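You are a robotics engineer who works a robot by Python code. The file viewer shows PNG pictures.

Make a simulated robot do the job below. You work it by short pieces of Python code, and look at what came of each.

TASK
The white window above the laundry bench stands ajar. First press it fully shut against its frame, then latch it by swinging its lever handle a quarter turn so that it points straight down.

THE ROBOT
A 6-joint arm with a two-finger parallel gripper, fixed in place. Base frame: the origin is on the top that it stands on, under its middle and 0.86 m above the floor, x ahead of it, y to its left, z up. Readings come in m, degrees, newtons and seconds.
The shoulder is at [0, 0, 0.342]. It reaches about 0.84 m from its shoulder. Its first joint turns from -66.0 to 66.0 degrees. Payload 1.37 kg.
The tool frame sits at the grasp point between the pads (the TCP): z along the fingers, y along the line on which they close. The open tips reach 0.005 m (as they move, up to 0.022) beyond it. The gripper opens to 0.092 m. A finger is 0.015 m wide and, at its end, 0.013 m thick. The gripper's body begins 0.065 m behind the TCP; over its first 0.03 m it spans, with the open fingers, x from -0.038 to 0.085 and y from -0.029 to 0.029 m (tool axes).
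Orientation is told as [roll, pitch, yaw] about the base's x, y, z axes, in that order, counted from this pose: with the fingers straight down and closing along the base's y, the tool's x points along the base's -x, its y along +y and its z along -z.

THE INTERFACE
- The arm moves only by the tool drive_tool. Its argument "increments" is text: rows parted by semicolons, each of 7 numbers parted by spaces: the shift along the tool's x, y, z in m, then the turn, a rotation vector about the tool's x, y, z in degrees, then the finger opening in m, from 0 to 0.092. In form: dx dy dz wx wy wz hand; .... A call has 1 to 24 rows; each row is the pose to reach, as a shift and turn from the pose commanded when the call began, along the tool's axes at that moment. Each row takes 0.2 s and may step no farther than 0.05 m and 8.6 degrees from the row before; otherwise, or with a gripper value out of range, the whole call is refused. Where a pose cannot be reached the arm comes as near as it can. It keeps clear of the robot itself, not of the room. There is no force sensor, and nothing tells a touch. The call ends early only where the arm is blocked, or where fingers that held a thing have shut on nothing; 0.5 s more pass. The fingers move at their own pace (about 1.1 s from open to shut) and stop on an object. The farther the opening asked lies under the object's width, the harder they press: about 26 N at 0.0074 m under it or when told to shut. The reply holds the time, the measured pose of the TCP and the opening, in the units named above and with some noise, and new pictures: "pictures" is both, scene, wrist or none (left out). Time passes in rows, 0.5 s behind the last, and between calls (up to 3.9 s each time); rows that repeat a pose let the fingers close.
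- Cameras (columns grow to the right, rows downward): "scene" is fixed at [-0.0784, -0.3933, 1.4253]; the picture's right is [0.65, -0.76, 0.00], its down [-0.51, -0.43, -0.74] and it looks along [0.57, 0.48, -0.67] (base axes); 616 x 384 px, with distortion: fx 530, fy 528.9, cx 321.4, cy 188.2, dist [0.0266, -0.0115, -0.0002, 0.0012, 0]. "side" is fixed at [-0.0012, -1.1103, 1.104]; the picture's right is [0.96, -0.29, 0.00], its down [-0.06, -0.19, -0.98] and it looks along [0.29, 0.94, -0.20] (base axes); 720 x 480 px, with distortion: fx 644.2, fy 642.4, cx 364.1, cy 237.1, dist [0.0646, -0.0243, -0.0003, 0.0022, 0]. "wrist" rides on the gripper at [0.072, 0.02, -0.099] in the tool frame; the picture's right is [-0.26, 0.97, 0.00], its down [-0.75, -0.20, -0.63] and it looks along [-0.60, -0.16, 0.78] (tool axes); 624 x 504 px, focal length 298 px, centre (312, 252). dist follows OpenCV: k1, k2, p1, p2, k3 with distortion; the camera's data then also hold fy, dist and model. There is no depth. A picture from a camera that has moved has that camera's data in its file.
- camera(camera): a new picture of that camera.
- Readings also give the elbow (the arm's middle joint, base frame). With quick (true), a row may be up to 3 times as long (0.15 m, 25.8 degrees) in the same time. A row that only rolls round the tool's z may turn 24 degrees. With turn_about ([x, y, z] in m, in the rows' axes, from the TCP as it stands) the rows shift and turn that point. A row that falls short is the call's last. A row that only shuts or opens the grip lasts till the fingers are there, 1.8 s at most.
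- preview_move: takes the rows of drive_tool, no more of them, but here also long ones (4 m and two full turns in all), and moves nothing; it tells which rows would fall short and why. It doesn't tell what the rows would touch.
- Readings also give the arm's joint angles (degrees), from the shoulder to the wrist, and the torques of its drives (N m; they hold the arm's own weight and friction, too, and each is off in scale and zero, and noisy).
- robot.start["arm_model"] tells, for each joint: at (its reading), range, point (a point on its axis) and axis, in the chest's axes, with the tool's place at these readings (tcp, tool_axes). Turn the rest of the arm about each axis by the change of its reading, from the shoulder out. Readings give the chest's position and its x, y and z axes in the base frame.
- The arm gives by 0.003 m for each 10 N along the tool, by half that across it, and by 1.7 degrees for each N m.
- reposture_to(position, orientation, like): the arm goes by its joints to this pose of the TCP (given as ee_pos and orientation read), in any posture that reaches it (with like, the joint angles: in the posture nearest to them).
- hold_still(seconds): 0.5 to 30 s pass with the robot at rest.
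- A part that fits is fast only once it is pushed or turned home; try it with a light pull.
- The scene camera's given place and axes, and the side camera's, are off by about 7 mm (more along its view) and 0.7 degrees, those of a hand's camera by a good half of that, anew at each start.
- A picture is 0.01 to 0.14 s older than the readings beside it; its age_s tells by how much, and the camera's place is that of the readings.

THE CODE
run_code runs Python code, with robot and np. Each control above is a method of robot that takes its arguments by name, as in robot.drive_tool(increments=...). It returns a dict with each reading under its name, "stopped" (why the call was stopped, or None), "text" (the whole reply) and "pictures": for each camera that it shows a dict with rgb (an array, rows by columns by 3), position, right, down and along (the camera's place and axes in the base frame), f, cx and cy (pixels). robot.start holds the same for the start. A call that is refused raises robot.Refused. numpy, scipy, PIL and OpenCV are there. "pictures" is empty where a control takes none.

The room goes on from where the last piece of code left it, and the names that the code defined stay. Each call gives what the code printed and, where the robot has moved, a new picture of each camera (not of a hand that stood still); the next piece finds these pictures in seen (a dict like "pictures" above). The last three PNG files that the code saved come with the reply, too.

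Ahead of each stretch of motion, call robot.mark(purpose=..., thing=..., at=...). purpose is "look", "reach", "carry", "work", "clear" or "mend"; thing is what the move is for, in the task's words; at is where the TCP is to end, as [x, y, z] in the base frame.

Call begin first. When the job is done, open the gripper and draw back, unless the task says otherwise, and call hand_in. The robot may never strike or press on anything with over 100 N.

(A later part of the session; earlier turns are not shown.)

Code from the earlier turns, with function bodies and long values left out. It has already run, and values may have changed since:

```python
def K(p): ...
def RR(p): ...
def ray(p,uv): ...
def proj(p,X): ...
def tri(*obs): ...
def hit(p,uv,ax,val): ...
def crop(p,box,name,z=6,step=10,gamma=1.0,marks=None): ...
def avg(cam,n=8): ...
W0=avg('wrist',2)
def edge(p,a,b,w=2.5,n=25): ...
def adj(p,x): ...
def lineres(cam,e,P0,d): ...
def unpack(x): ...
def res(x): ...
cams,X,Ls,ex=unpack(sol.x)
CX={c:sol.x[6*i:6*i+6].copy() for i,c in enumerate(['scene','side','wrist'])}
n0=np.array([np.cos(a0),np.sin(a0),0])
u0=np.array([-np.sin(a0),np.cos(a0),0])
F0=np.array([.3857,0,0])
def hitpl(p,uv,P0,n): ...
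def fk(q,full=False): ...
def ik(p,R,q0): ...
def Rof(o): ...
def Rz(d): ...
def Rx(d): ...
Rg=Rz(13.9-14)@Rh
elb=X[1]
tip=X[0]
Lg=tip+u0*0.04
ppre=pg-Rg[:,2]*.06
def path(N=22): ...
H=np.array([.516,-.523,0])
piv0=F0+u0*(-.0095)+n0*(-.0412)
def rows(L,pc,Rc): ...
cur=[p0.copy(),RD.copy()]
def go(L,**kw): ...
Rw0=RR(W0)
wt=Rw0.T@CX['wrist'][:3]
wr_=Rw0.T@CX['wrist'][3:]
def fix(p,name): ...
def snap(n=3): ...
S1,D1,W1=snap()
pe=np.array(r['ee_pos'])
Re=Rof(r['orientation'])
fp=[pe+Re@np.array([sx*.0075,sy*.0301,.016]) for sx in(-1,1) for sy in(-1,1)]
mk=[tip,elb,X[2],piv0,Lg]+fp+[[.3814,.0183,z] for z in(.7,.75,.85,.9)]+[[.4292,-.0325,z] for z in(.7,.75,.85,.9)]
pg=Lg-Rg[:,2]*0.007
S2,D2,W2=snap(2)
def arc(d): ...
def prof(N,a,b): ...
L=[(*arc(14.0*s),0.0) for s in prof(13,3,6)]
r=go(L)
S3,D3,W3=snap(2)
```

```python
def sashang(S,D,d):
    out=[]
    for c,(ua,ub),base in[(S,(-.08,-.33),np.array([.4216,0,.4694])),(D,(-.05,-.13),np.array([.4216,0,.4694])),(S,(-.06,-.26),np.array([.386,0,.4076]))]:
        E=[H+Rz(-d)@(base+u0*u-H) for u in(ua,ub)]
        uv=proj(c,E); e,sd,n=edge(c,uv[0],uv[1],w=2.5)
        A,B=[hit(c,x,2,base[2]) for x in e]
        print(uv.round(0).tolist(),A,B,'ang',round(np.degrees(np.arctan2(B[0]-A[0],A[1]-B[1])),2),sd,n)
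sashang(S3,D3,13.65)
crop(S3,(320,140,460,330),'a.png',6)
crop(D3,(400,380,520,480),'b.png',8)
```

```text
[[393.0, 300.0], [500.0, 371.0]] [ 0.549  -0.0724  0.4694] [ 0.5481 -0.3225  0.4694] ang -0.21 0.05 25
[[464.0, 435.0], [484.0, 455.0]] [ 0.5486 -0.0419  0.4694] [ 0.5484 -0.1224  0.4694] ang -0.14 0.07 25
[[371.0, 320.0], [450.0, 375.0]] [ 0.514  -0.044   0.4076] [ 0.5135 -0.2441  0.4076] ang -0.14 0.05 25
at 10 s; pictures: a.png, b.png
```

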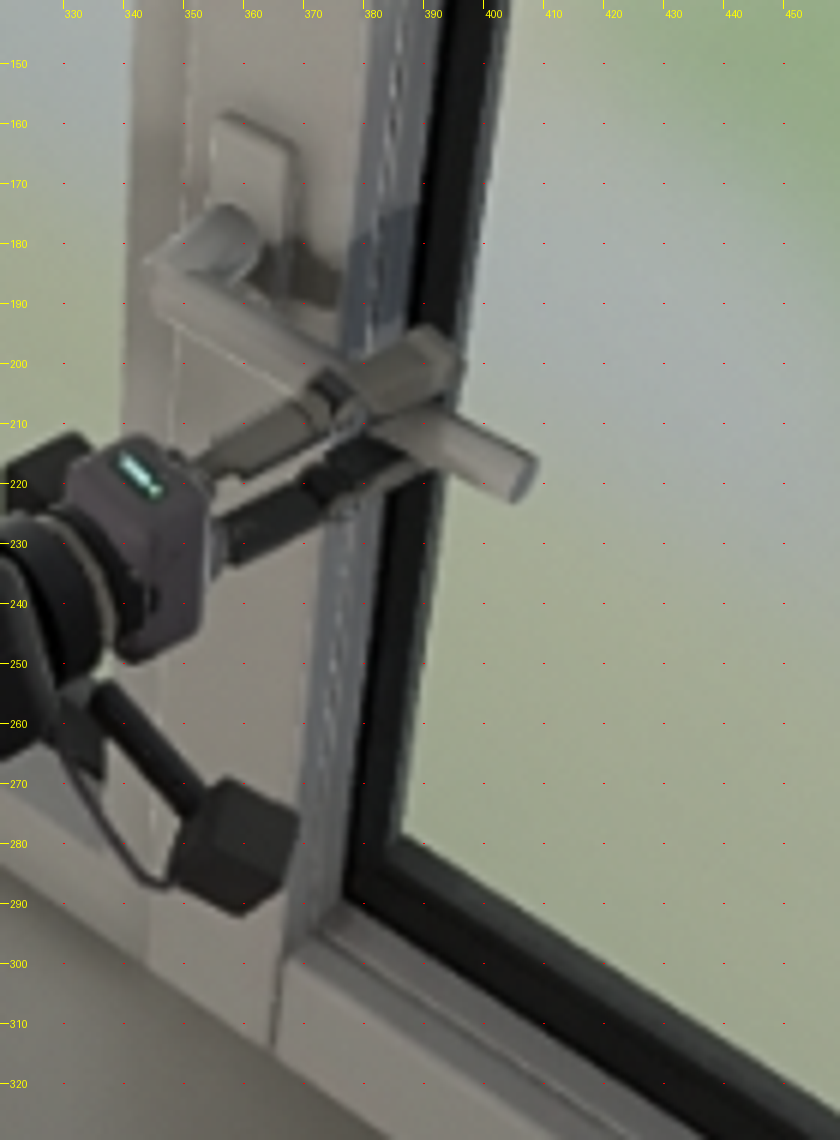

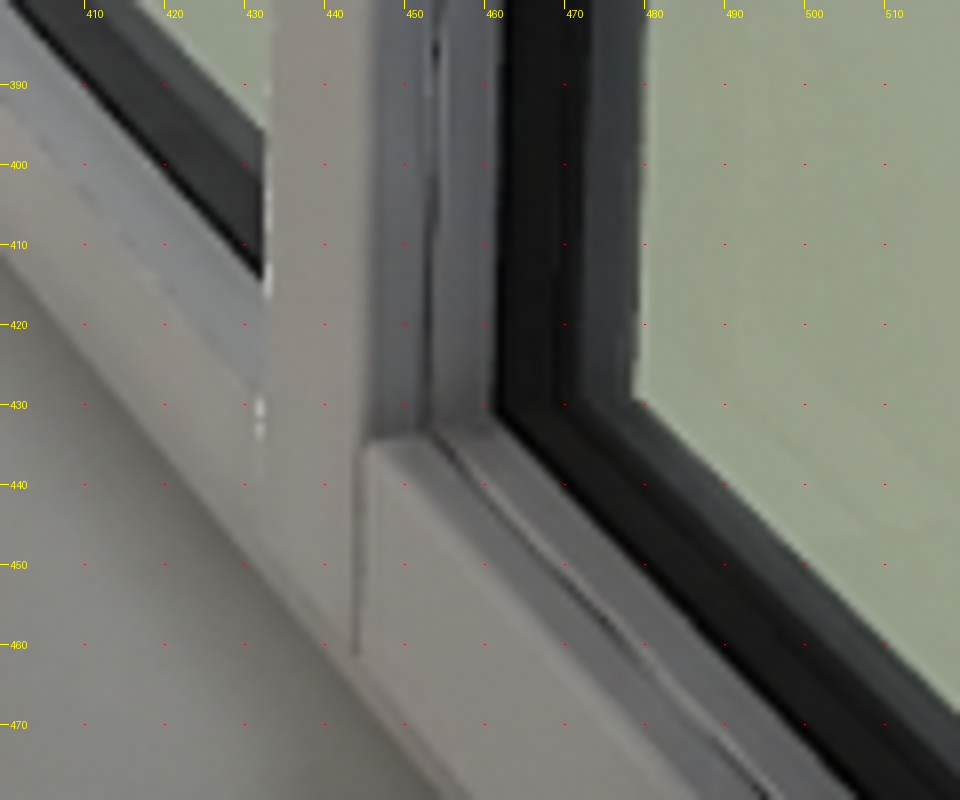

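```python
pb,Rb=cur[0].copy(),cur[1].copy()
L=[(pb+np.array([d,0,0]),Rb,0.0) for d in(.002,.004,.005)]
robot.mark(purpose='work',thing='white window (press it shut against its frame)',at=L[-1][0].round(4).tolist())
r=go(L)
S4,D4,W4=snap(2)
sashang(S4,D4,13.8)
crop(W4,(200,120,440,400),'b.png',4,step=20)
```

```text
clock: 10.4
ee_pos: [0.4655, -0.0721, 0.8078]
orientation: [-89.7, 0.1, 75.6]
opening: 0.0162
joint angles: [4.9, -2.0, 0.0, 75.8, -30.2, 19.0, -61.2]
joint torques: [-3.51, 1.68, 0.02, -5.63, 0.02, -2.66, -0.11]
elbow: [0.0179, -0.0033, 0.7028]
joints allow a turn about the tool's z of: [230.0, -110.0]
chest position: [-0.0003, -0.0005, 0.3413]
chest axes: [[1.0, 0.0, 0.0003], [0.0, 1.0, 0.0001], [-0.0003, -0.0001, 1.0]]
stopped None
pos err [-0.0078 -0.0002 -0.0006] rot err [-0.0231  0.3154 -0.3003]
[[393.0, 300.0], [500.0, 371.0]] [ 0.5489 -0.0726  0.4694] [ 0.5481 -0.3226  0.4694] ang -0.18 0.05 25
[[464.0, 435.0], [484.0, 455.0]] [ 0.5486 -0.0431  0.4694] [ 0.5485 -0.1232  0.4694] ang -0.07 0.06 25
[[371.0, 319.0], [450.0, 374.0]] [ 0.514  -0.0442  0.4076] [ 0.5134 -0.2441  0.4076] ang -0.17 0.05 25
at 10 s; pictures: scene, wrist, side, b.png
```

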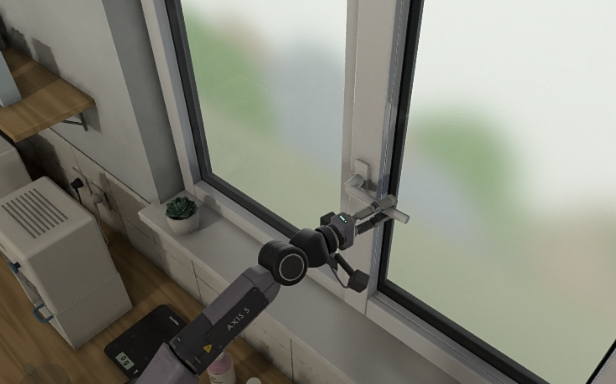

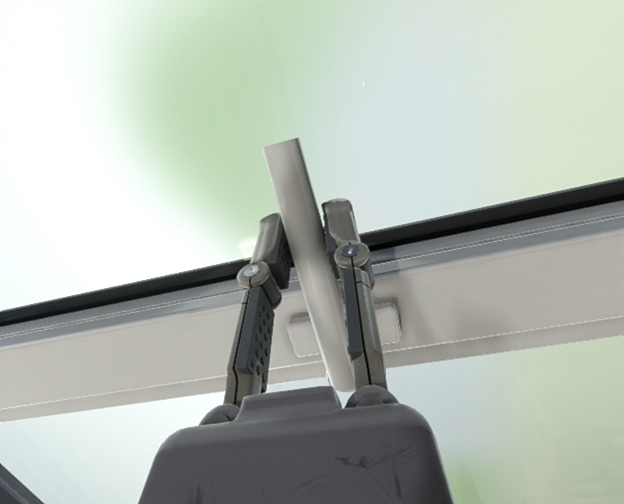

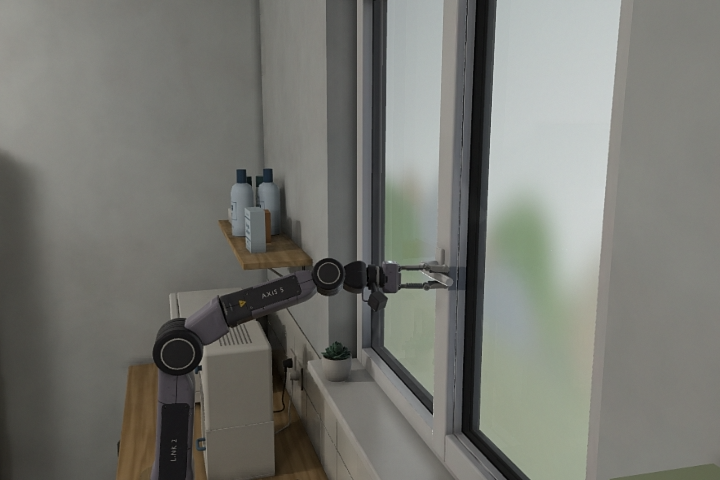

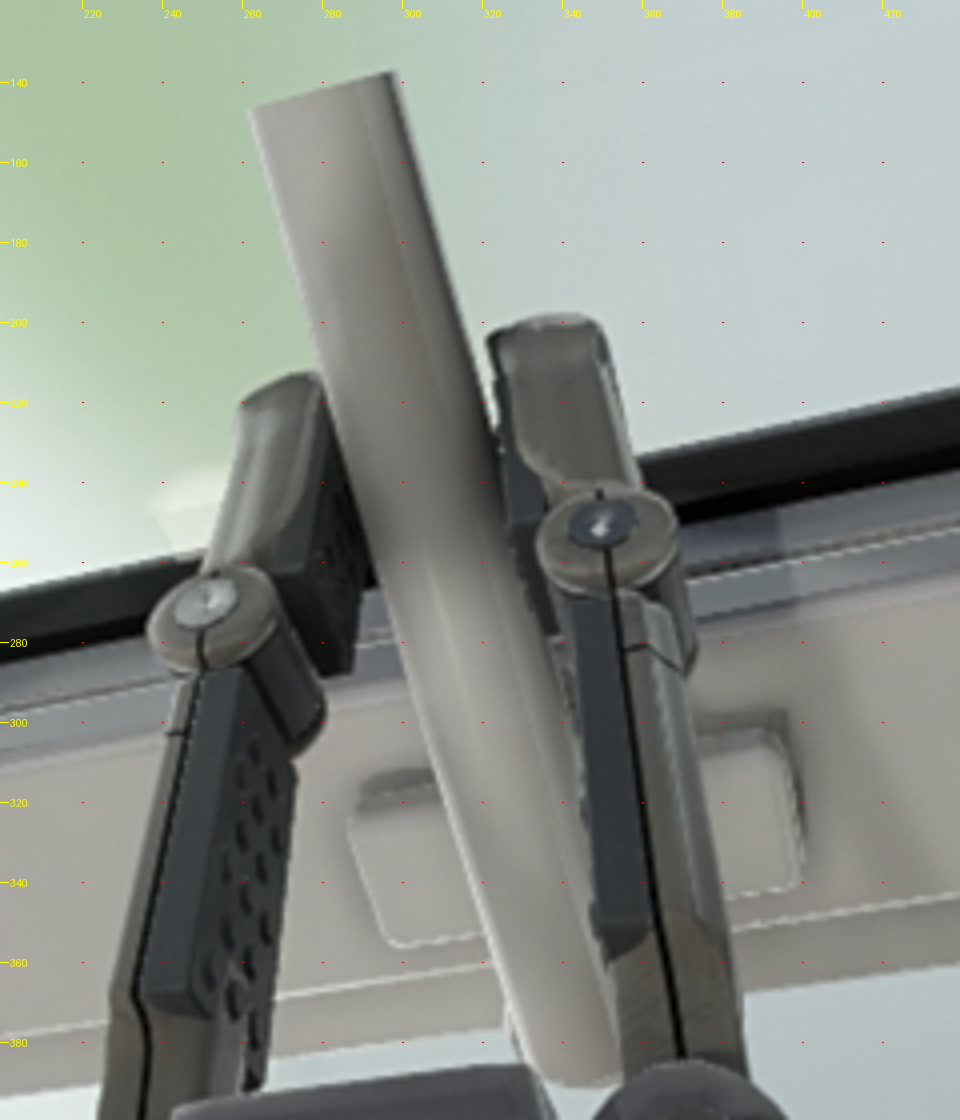

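```python
for uv in[(292,262.5),(300,291),(377,243),(383.5,276)]:
    Xp=hitpl(W1,uv,F0-n0*.0085,n0);print('W1 plate',(Xp-F0)@u0,Xp[2])
Xp=hitpl(W1,(338,291.5),F0-n0*.041,n0);print('W1 elbow',(Xp-F0)@u0,Xp[2])
cs=np.array([hit(W4,uv,0,.514-.0085) for uv in[(285.5,324),(296.5,356.5),(394.5,300),(400,340.5)]]);print(cs,cs.mean(0))
print('elbow',tri((S4,(348.5,187.5)),(D4,(424.5,266))), hit(S4,(348.5,187.5),0,.473),'tip',hit(S4,(406.7,219.8),0,.473),hit(W4,(280,142),0,.473))
print(H+Rz(-13.8)@(piv0-H))
```

```text
W1 plate -0.024897690245813668 0.8417958120207842
W1 plate 0.0015370836600537858 0.8427269019870346
W1 plate -0.02633136543093835 0.7756129943706218
W1 plate 0.0023954943550345865 0.7753342807204323
W1 elbow -0.01178492768529924 0.8088803515518276
[[ 0.5055 -0.0098  0.8426]
 [ 0.5055  0.0177  0.8432]
 [ 0.5055 -0.0132  0.7741]
 [ 0.5055  0.0178  0.775 ]] [0.5055 0.0031 0.8087]
elbow (array([0.4759, 0.0053, 0.8067]), [0.0021, 0.0021]) [0.473  0.0048 0.8068] tip [ 0.473  -0.1149  0.8078] [ 0.473  -0.1152  0.8082]
[0.473  0.0064 0.8084]
at 10 s; pictures: none, as the robot has not moved
```

```python
pv=np.array([.473,.004,.8085]); pc,Rc=cur[0].copy(),cur[1].copy()
def turn(t,dx=0): return pv+Rx(t)@(pc-pv)+np.array([dx,0,0]),Rx(t)@Rc
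L=[(*turn(91*s,-.002*s),0.0) for s in prof(16,3,4)]
t=robot.preview_move(increments=rows(L,*cur))['text'];print(t)
if 'every row is in reach' in t:
    robot.mark(purpose='work',thing='lever handle (quarter turn down to latch)',at=L[-1][0].round(4).tolist())
    r=go(L)
```

```text
every row is in reach
clock: 14.0
ee_pos: [0.4676, -0.004, 0.7333]
orientation: [-1.0, -75.5, -0.3]
opening: 0.0183
joint angles: [-0.1, -3.6, 0.0, 83.6, -3.2, 24.4, 2.9]
joint torques: [-15.14, -1.69, -0.03, -5.84, 3.1, -2.31, 0.17]
elbow: [0.0097, 0.0007, 0.7045]
joints allow a turn about the tool's z of: [170.0, -170.0]
chest position: [-0.0002, -0.0006, 0.3413]
chest axes: [[1.0, 0.0, 0.0001], [0.0, 1.0, 0.0005], [-0.0001, -0.0005, 1.0]]
stopped None
pos err [-0.0037 -0.0094  0.0007] rot err [-1.2459  0.4117 -1.2655]
at 14 s; pictures: scene, wrist, side
```

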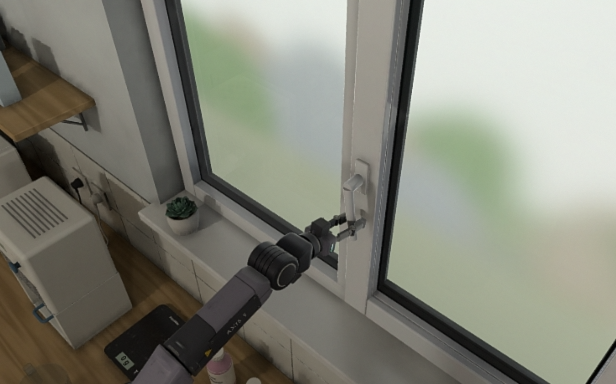

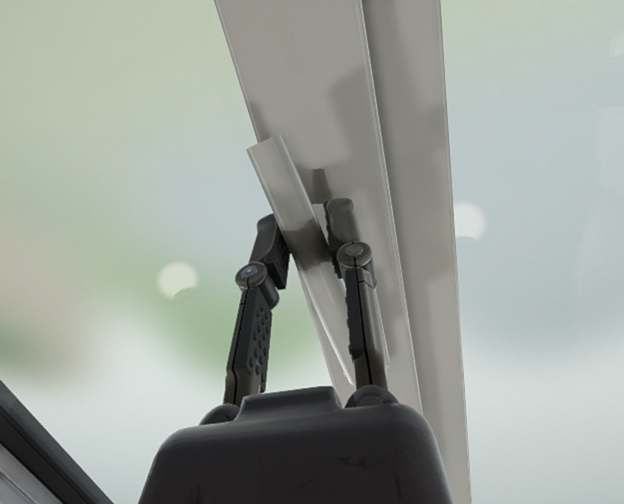

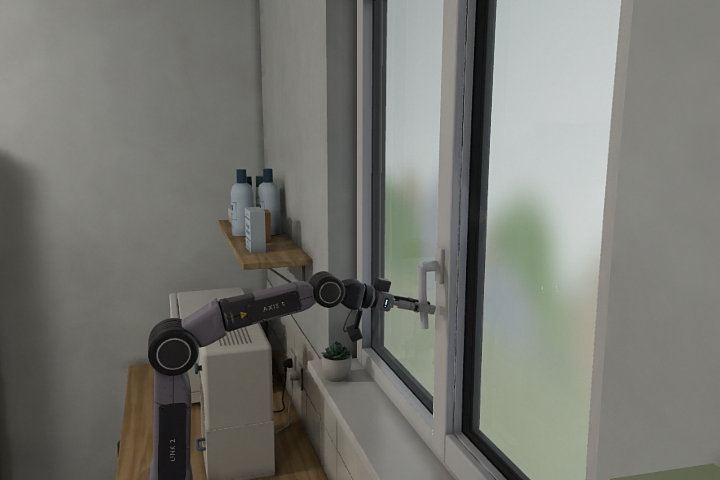

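```python
S5,D5,W5=snap(3)
sashang(S5,D5,13.8)
mk=[pv+Rx(t)@np.array([0,-.119,0]) for t in(75,80,85,90)]+[pv]
crop(W5,(200,100,440,400),'a.png',4,step=20,marks=proj(W5,mk))
crop(S5,(310,150,400,260),'b.png',9,marks=proj(S5,mk))
crop(D5,(380,240,470,340),'c.png',9,marks=proj(D5,mk))
print(hit(W5,(265,142),0,.473))
```

```text
[[393.0, 300.0], [500.0, 371.0]] [ 0.549  -0.0726  0.4694] [ 0.5481 -0.3226  0.4694] ang -0.21 0.05 25
[[464.0, 435.0], [484.0, 455.0]] [ 0.5486 -0.0431  0.4694] [ 0.5485 -0.1232  0.4694] ang -0.07 0.05 25
[[371.0, 319.0], [450.0, 374.0]] [ 0.514  -0.0442  0.4076] [ 0.5135 -0.2441  0.4076] ang -0.14 0.05 25
[ 0.473  -0.0094  0.6893]
at 14 s; pictures: a.png, b.png, c.png
```

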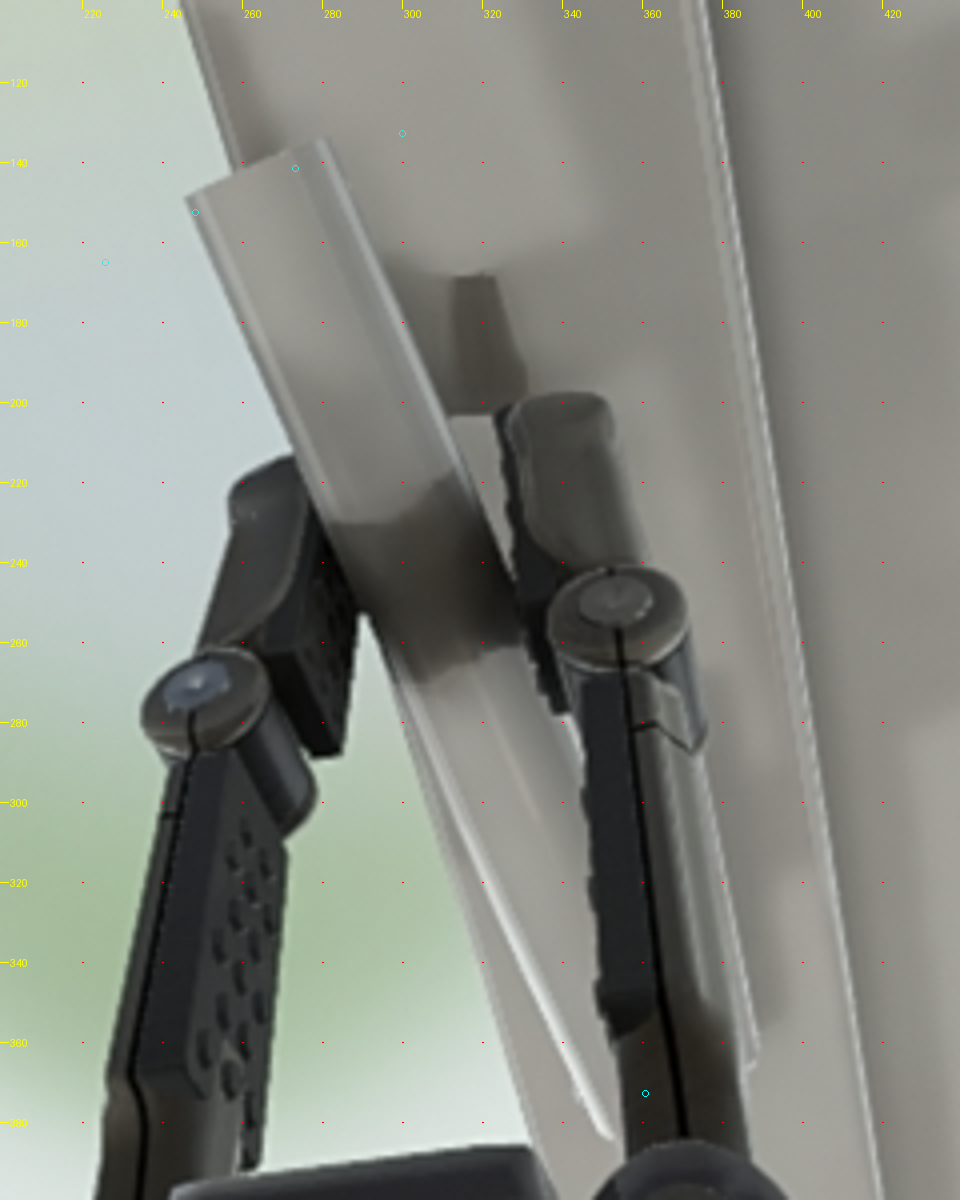

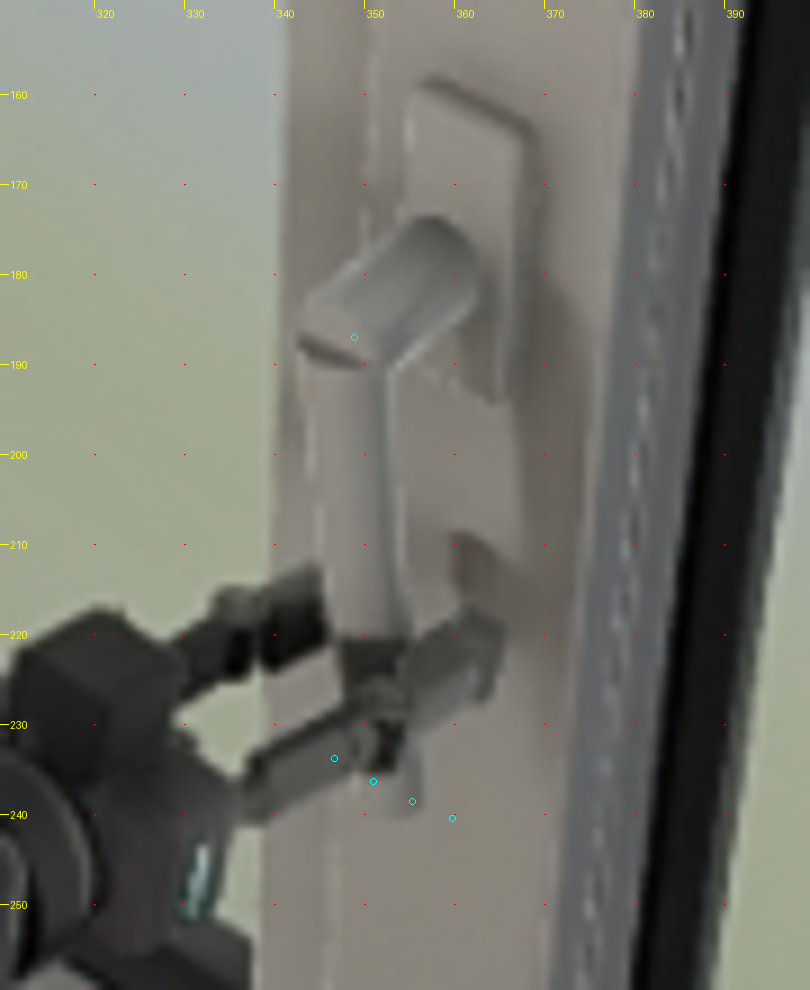

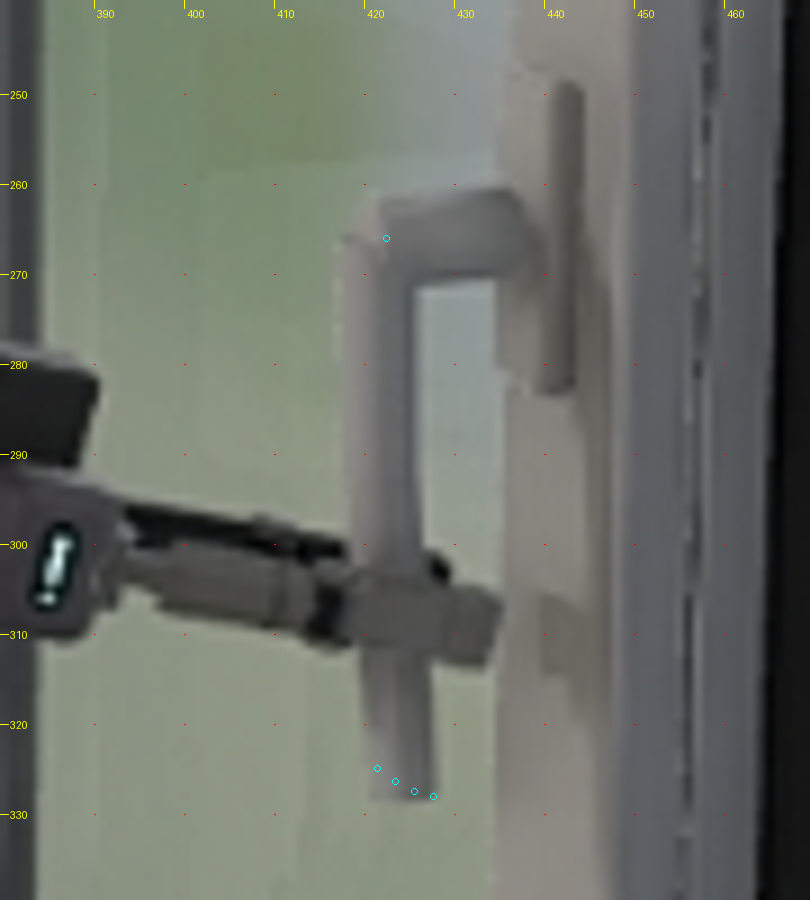

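```python
pb,Rb=cur[0].copy(),cur[1].copy()
L=[(pb+np.array([0,d,0]),Rb,0.0) for d in(.002,.004,.0055)]
robot.mark(purpose='work',thing='lever handle (quarter turn down to latch)',at=[.4676,.004,.7326])
r=go(L)
W6=fix(avg('wrist',2),'wrist')
crop(W6,(200,100,440,400),'a.png',4,step=20,marks=proj(W6,mk))
```

```text
clock: 15.0
ee_pos: [0.4677, 0.001, 0.7311]
orientation: [-0.4, -75.4, -0.9]
opening: 0.0168
joint angles: [-1.2, -3.6, 0.0, 83.6, -5.9, 24.6, 5.9]
joint torques: [-15.63, -2.04, -0.03, -6.52, 3.01, -3.05, 0.12]
elbow: [0.0097, 0.0007, 0.7045]
joints allow a turn about the tool's z of: [160.0, -180.0]
chest position: [-0.0002, -0.0006, 0.3413]
chest axes: [[1.0, 0.0, 0.0001], [0.0, 1.0, 0.0005], [-0.0001, -0.0005, 1.0]]
stopped None
pos err [-0.0036 -0.0099 -0.0015] rot err [-1.0952  0.512  -1.2831]
at 15 s; pictures: scene, wrist, side, a.png
```

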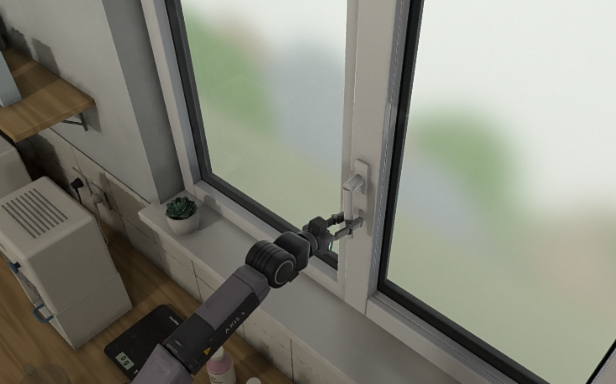

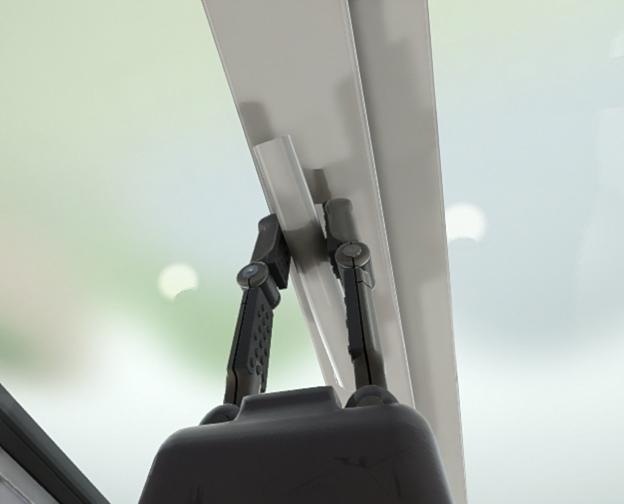

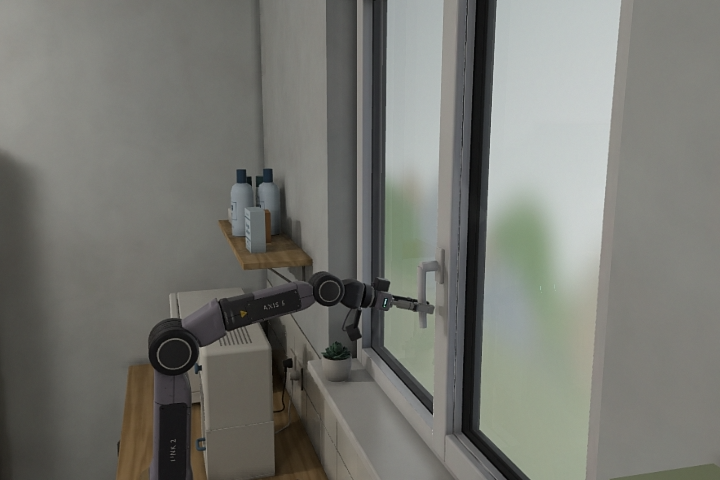

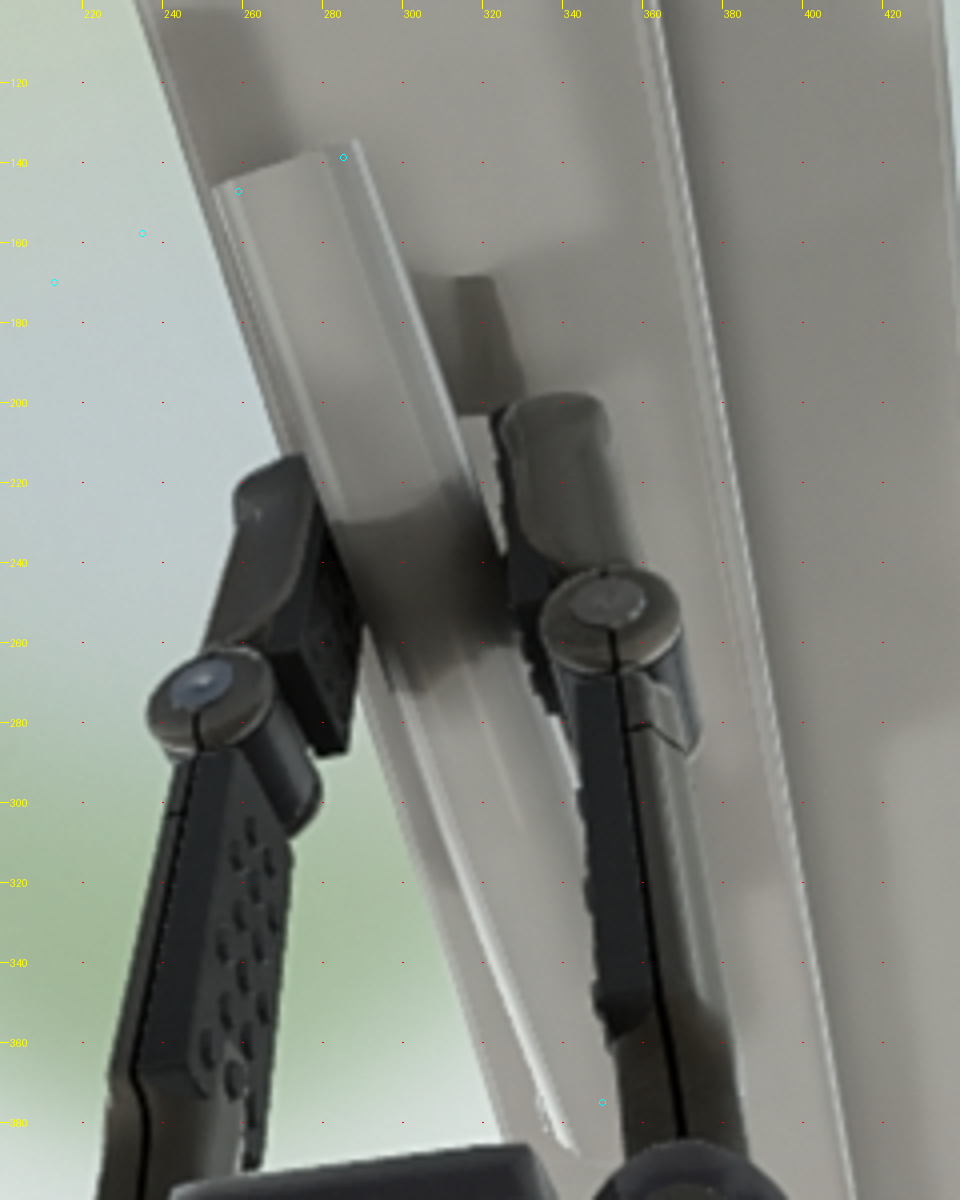

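```python
pb,Rb=cur[0].copy(),cur[1].copy()
L=[(pb+np.array([0,d,0]),Rb,0.0) for d in(.0025,.0043)]
r=go(L)
S7,D7,W7=snap(3)
crop(W7,(200,100,440,400),'a.png',4,step=20,marks=proj(W7,mk))
crop(S7,(310,150,400,260),'b.png',9,marks=proj(S7,mk))
```

```text
clock: 15.7
ee_pos: [0.4671, 0.0043, 0.7299]
orientation: [0.4, -75.4, -1.7]
opening: 0.0164
joint angles: [-2.0, -3.6, 0.0, 83.8, -7.7, 24.6, 8.0]
joint torques: [-16.24, -1.76, -0.03, -6.58, 2.92, -3.28, 0.04]
elbow: [0.0097, 0.0007, 0.7045]
joints allow a turn about the tool's z of: [160.0, -180.0]
chest position: [-0.0002, -0.0006, 0.3413]
chest axes: [[1.0, 0.0, 0.0001], [0.0, 1.0, 0.0005], [-0.0001, -0.0005, 1.0]]
stopped None
pos err [-0.0042 -0.0109 -0.0027] rot err [-0.8934  0.5099 -1.3081]
at 16 s; pictures: scene, wrist, side, a.png, b.png
```

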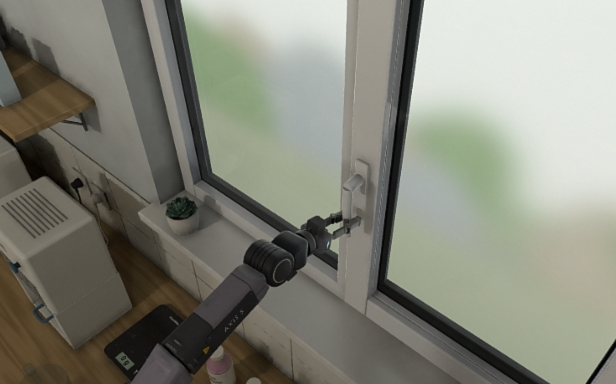

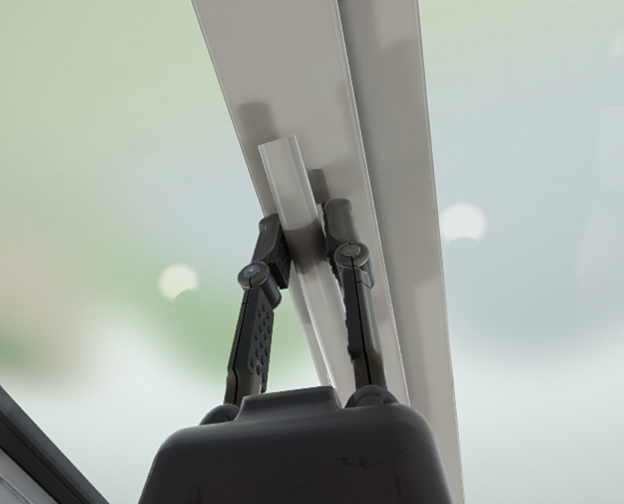

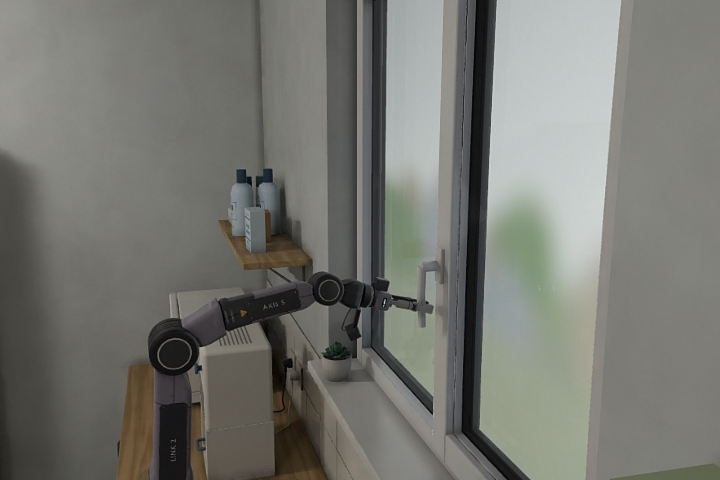

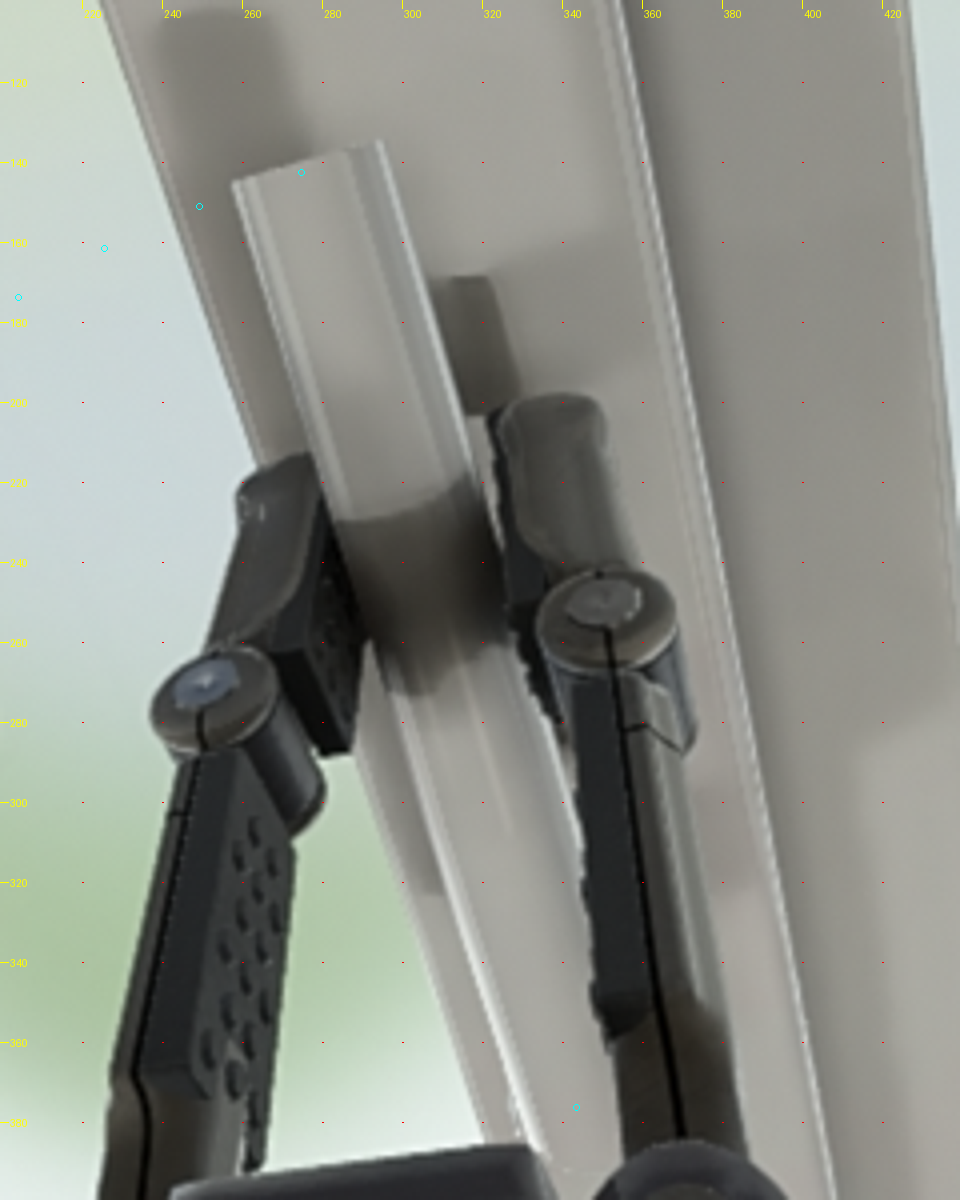

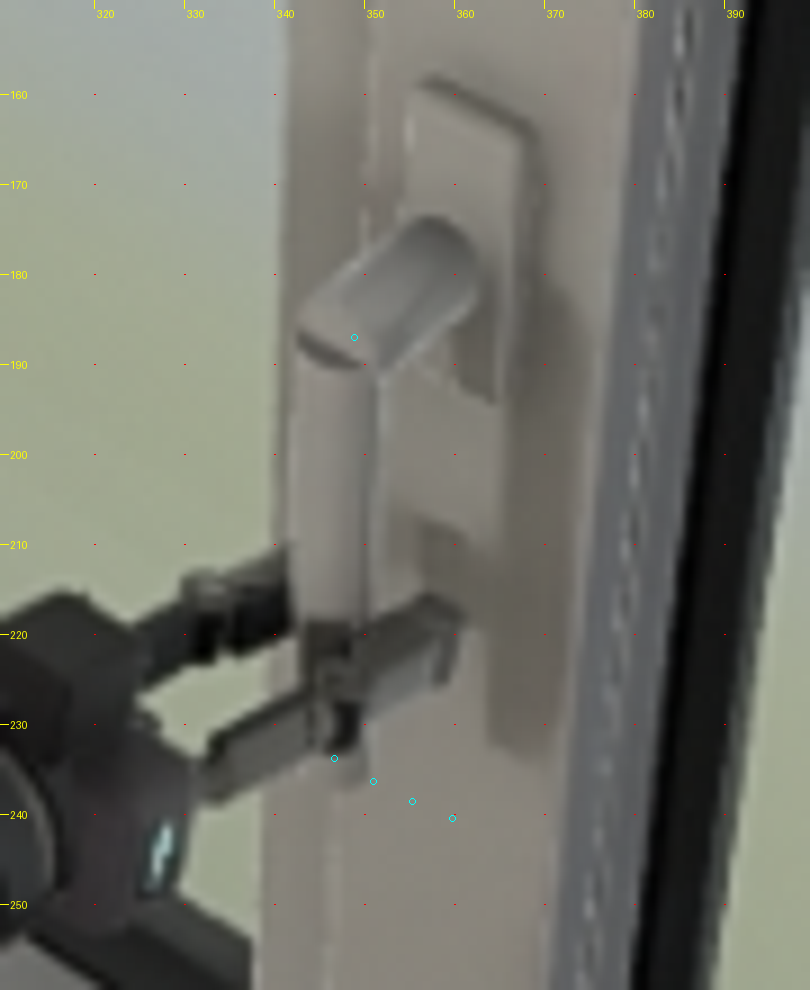

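```python
Rb=Rx(-1)@cur[1]; pr=np.array([.467,.0048,.7303]); back=-Rb[:,2]
L=[(pr,Rb,0.0),(pr,Rb,0.05)]+[(pr+back*.11*s,Rb,.05+.042*min(1,s*1.3)) for s in prof(7,3,3)]
robot.mark(purpose='clear',thing='lever handle',at=L[-1][0].round(4).tolist())
r=go(L)
S8,D8,W8=snap(3)
sashang(S8,D8,13.8)
crop(W8,(220,40,440,320),'a.png',4,step=20,marks=proj(W8,mk))
crop(S8,(310,150,400,260),'b.png',9,marks=proj(S8,mk))
crop(D8,(380,240,470,340),'c.png',9,marks=proj(D8,mk))
```

```text
clock: 18.6
ee_pos: [0.3592, 0.0047, 0.7572]
orientation: [-0.8, -76.0, 0.8]
opening: 0.0919
joint angles: [-1.6, -19.0, 0.0, 91.6, -2.9, 31.5, 2.6]
joint torques: [-0.15, -0.93, -0.06, -4.66, 0.0, -0.62, -0.13]
elbow: [-0.086, -0.0014, 0.6906]
joints allow a turn about the tool's z of: [170.0, -170.0]
chest position: [-0.0002, -0.0005, 0.3413]
chest axes: [[1.0, 0.0, 0.0], [0.0, 1.0, 0.0], [0.0, 0.0, 1.0]]
stopped None
pos err [-0.0011 -0.0001  0.0001] rot err [-0.1935 -0.1014  0.0239]
[[393.0, 300.0], [500.0, 371.0]] [ 0.5489 -0.0726  0.4694] [ 0.5481 -0.3226  0.4694] ang -0.18 0.05 25
[[464.0, 435.0], [484.0, 455.0]] [ 0.5486 -0.043   0.4694] [ 0.5485 -0.1232  0.4694] ang -0.07 0.05 25
[[371.0, 319.0], [450.0, 374.0]] [ 0.514  -0.0442  0.4076] [ 0.5134 -0.2441  0.4076] ang -0.17 0.05 25
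at 19 s; pictures: scene, wrist, side, a.png, b.png, c.png
```

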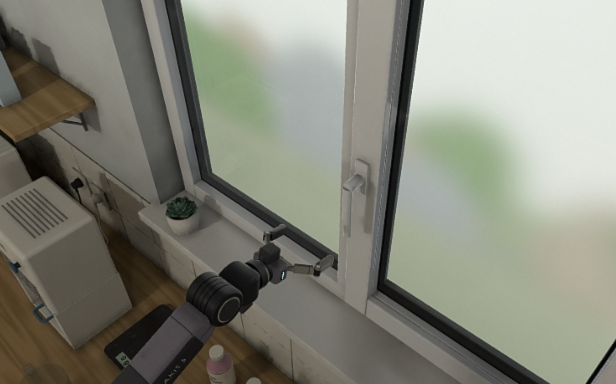

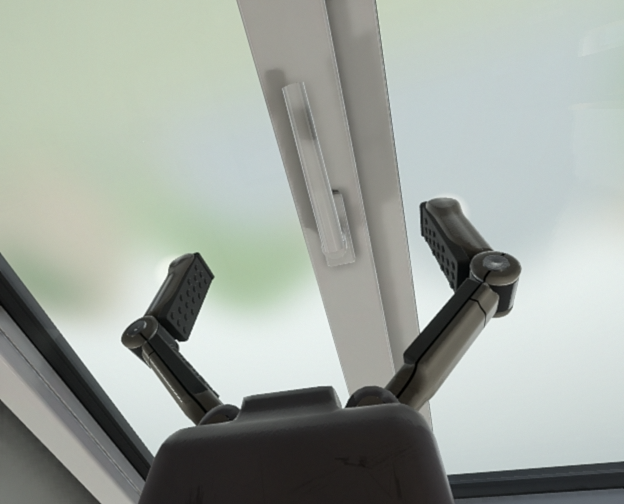

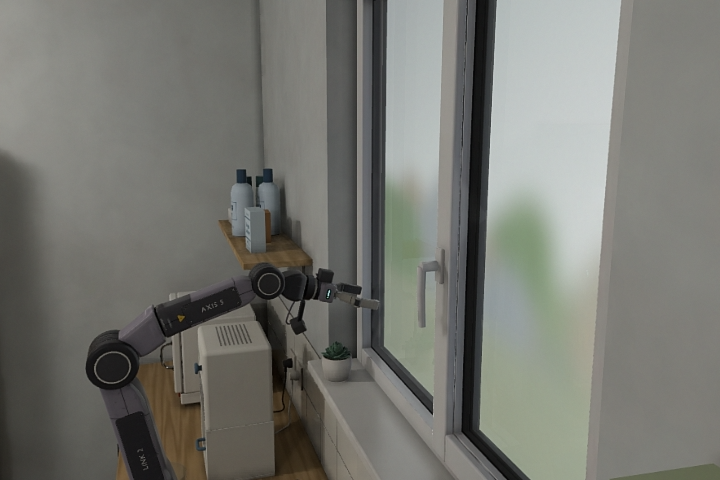

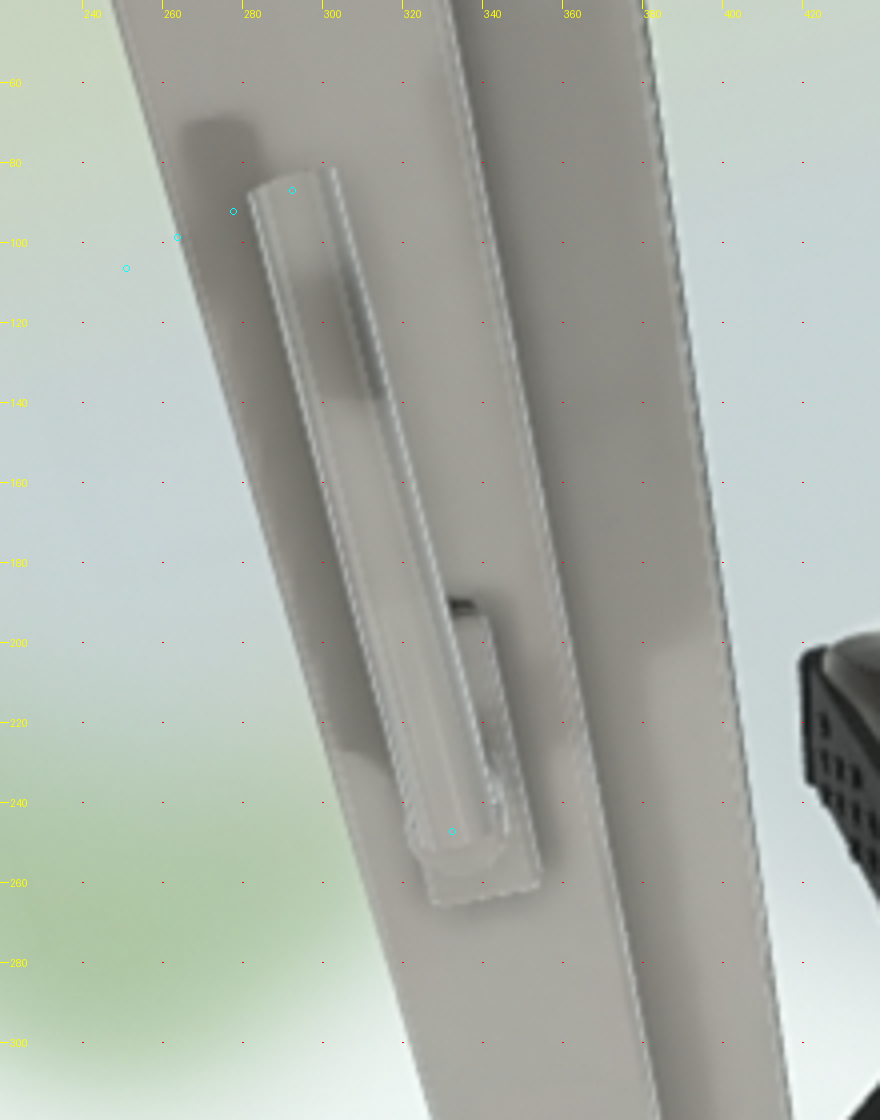

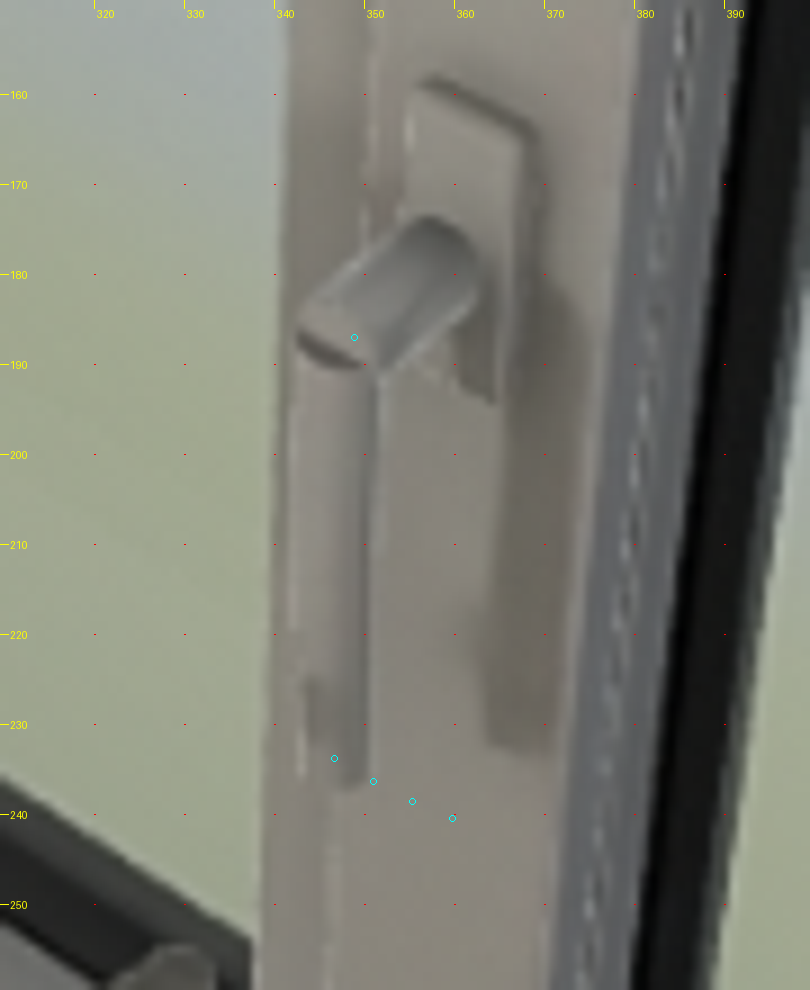

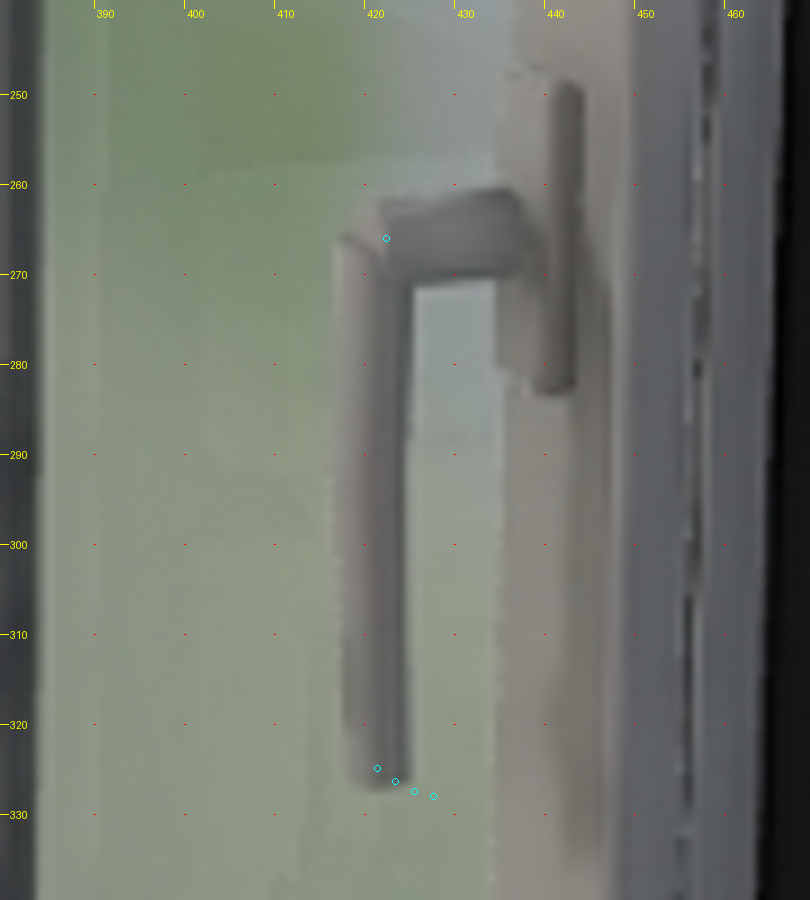

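Request:
hand_in()

```text
Handed in.
```

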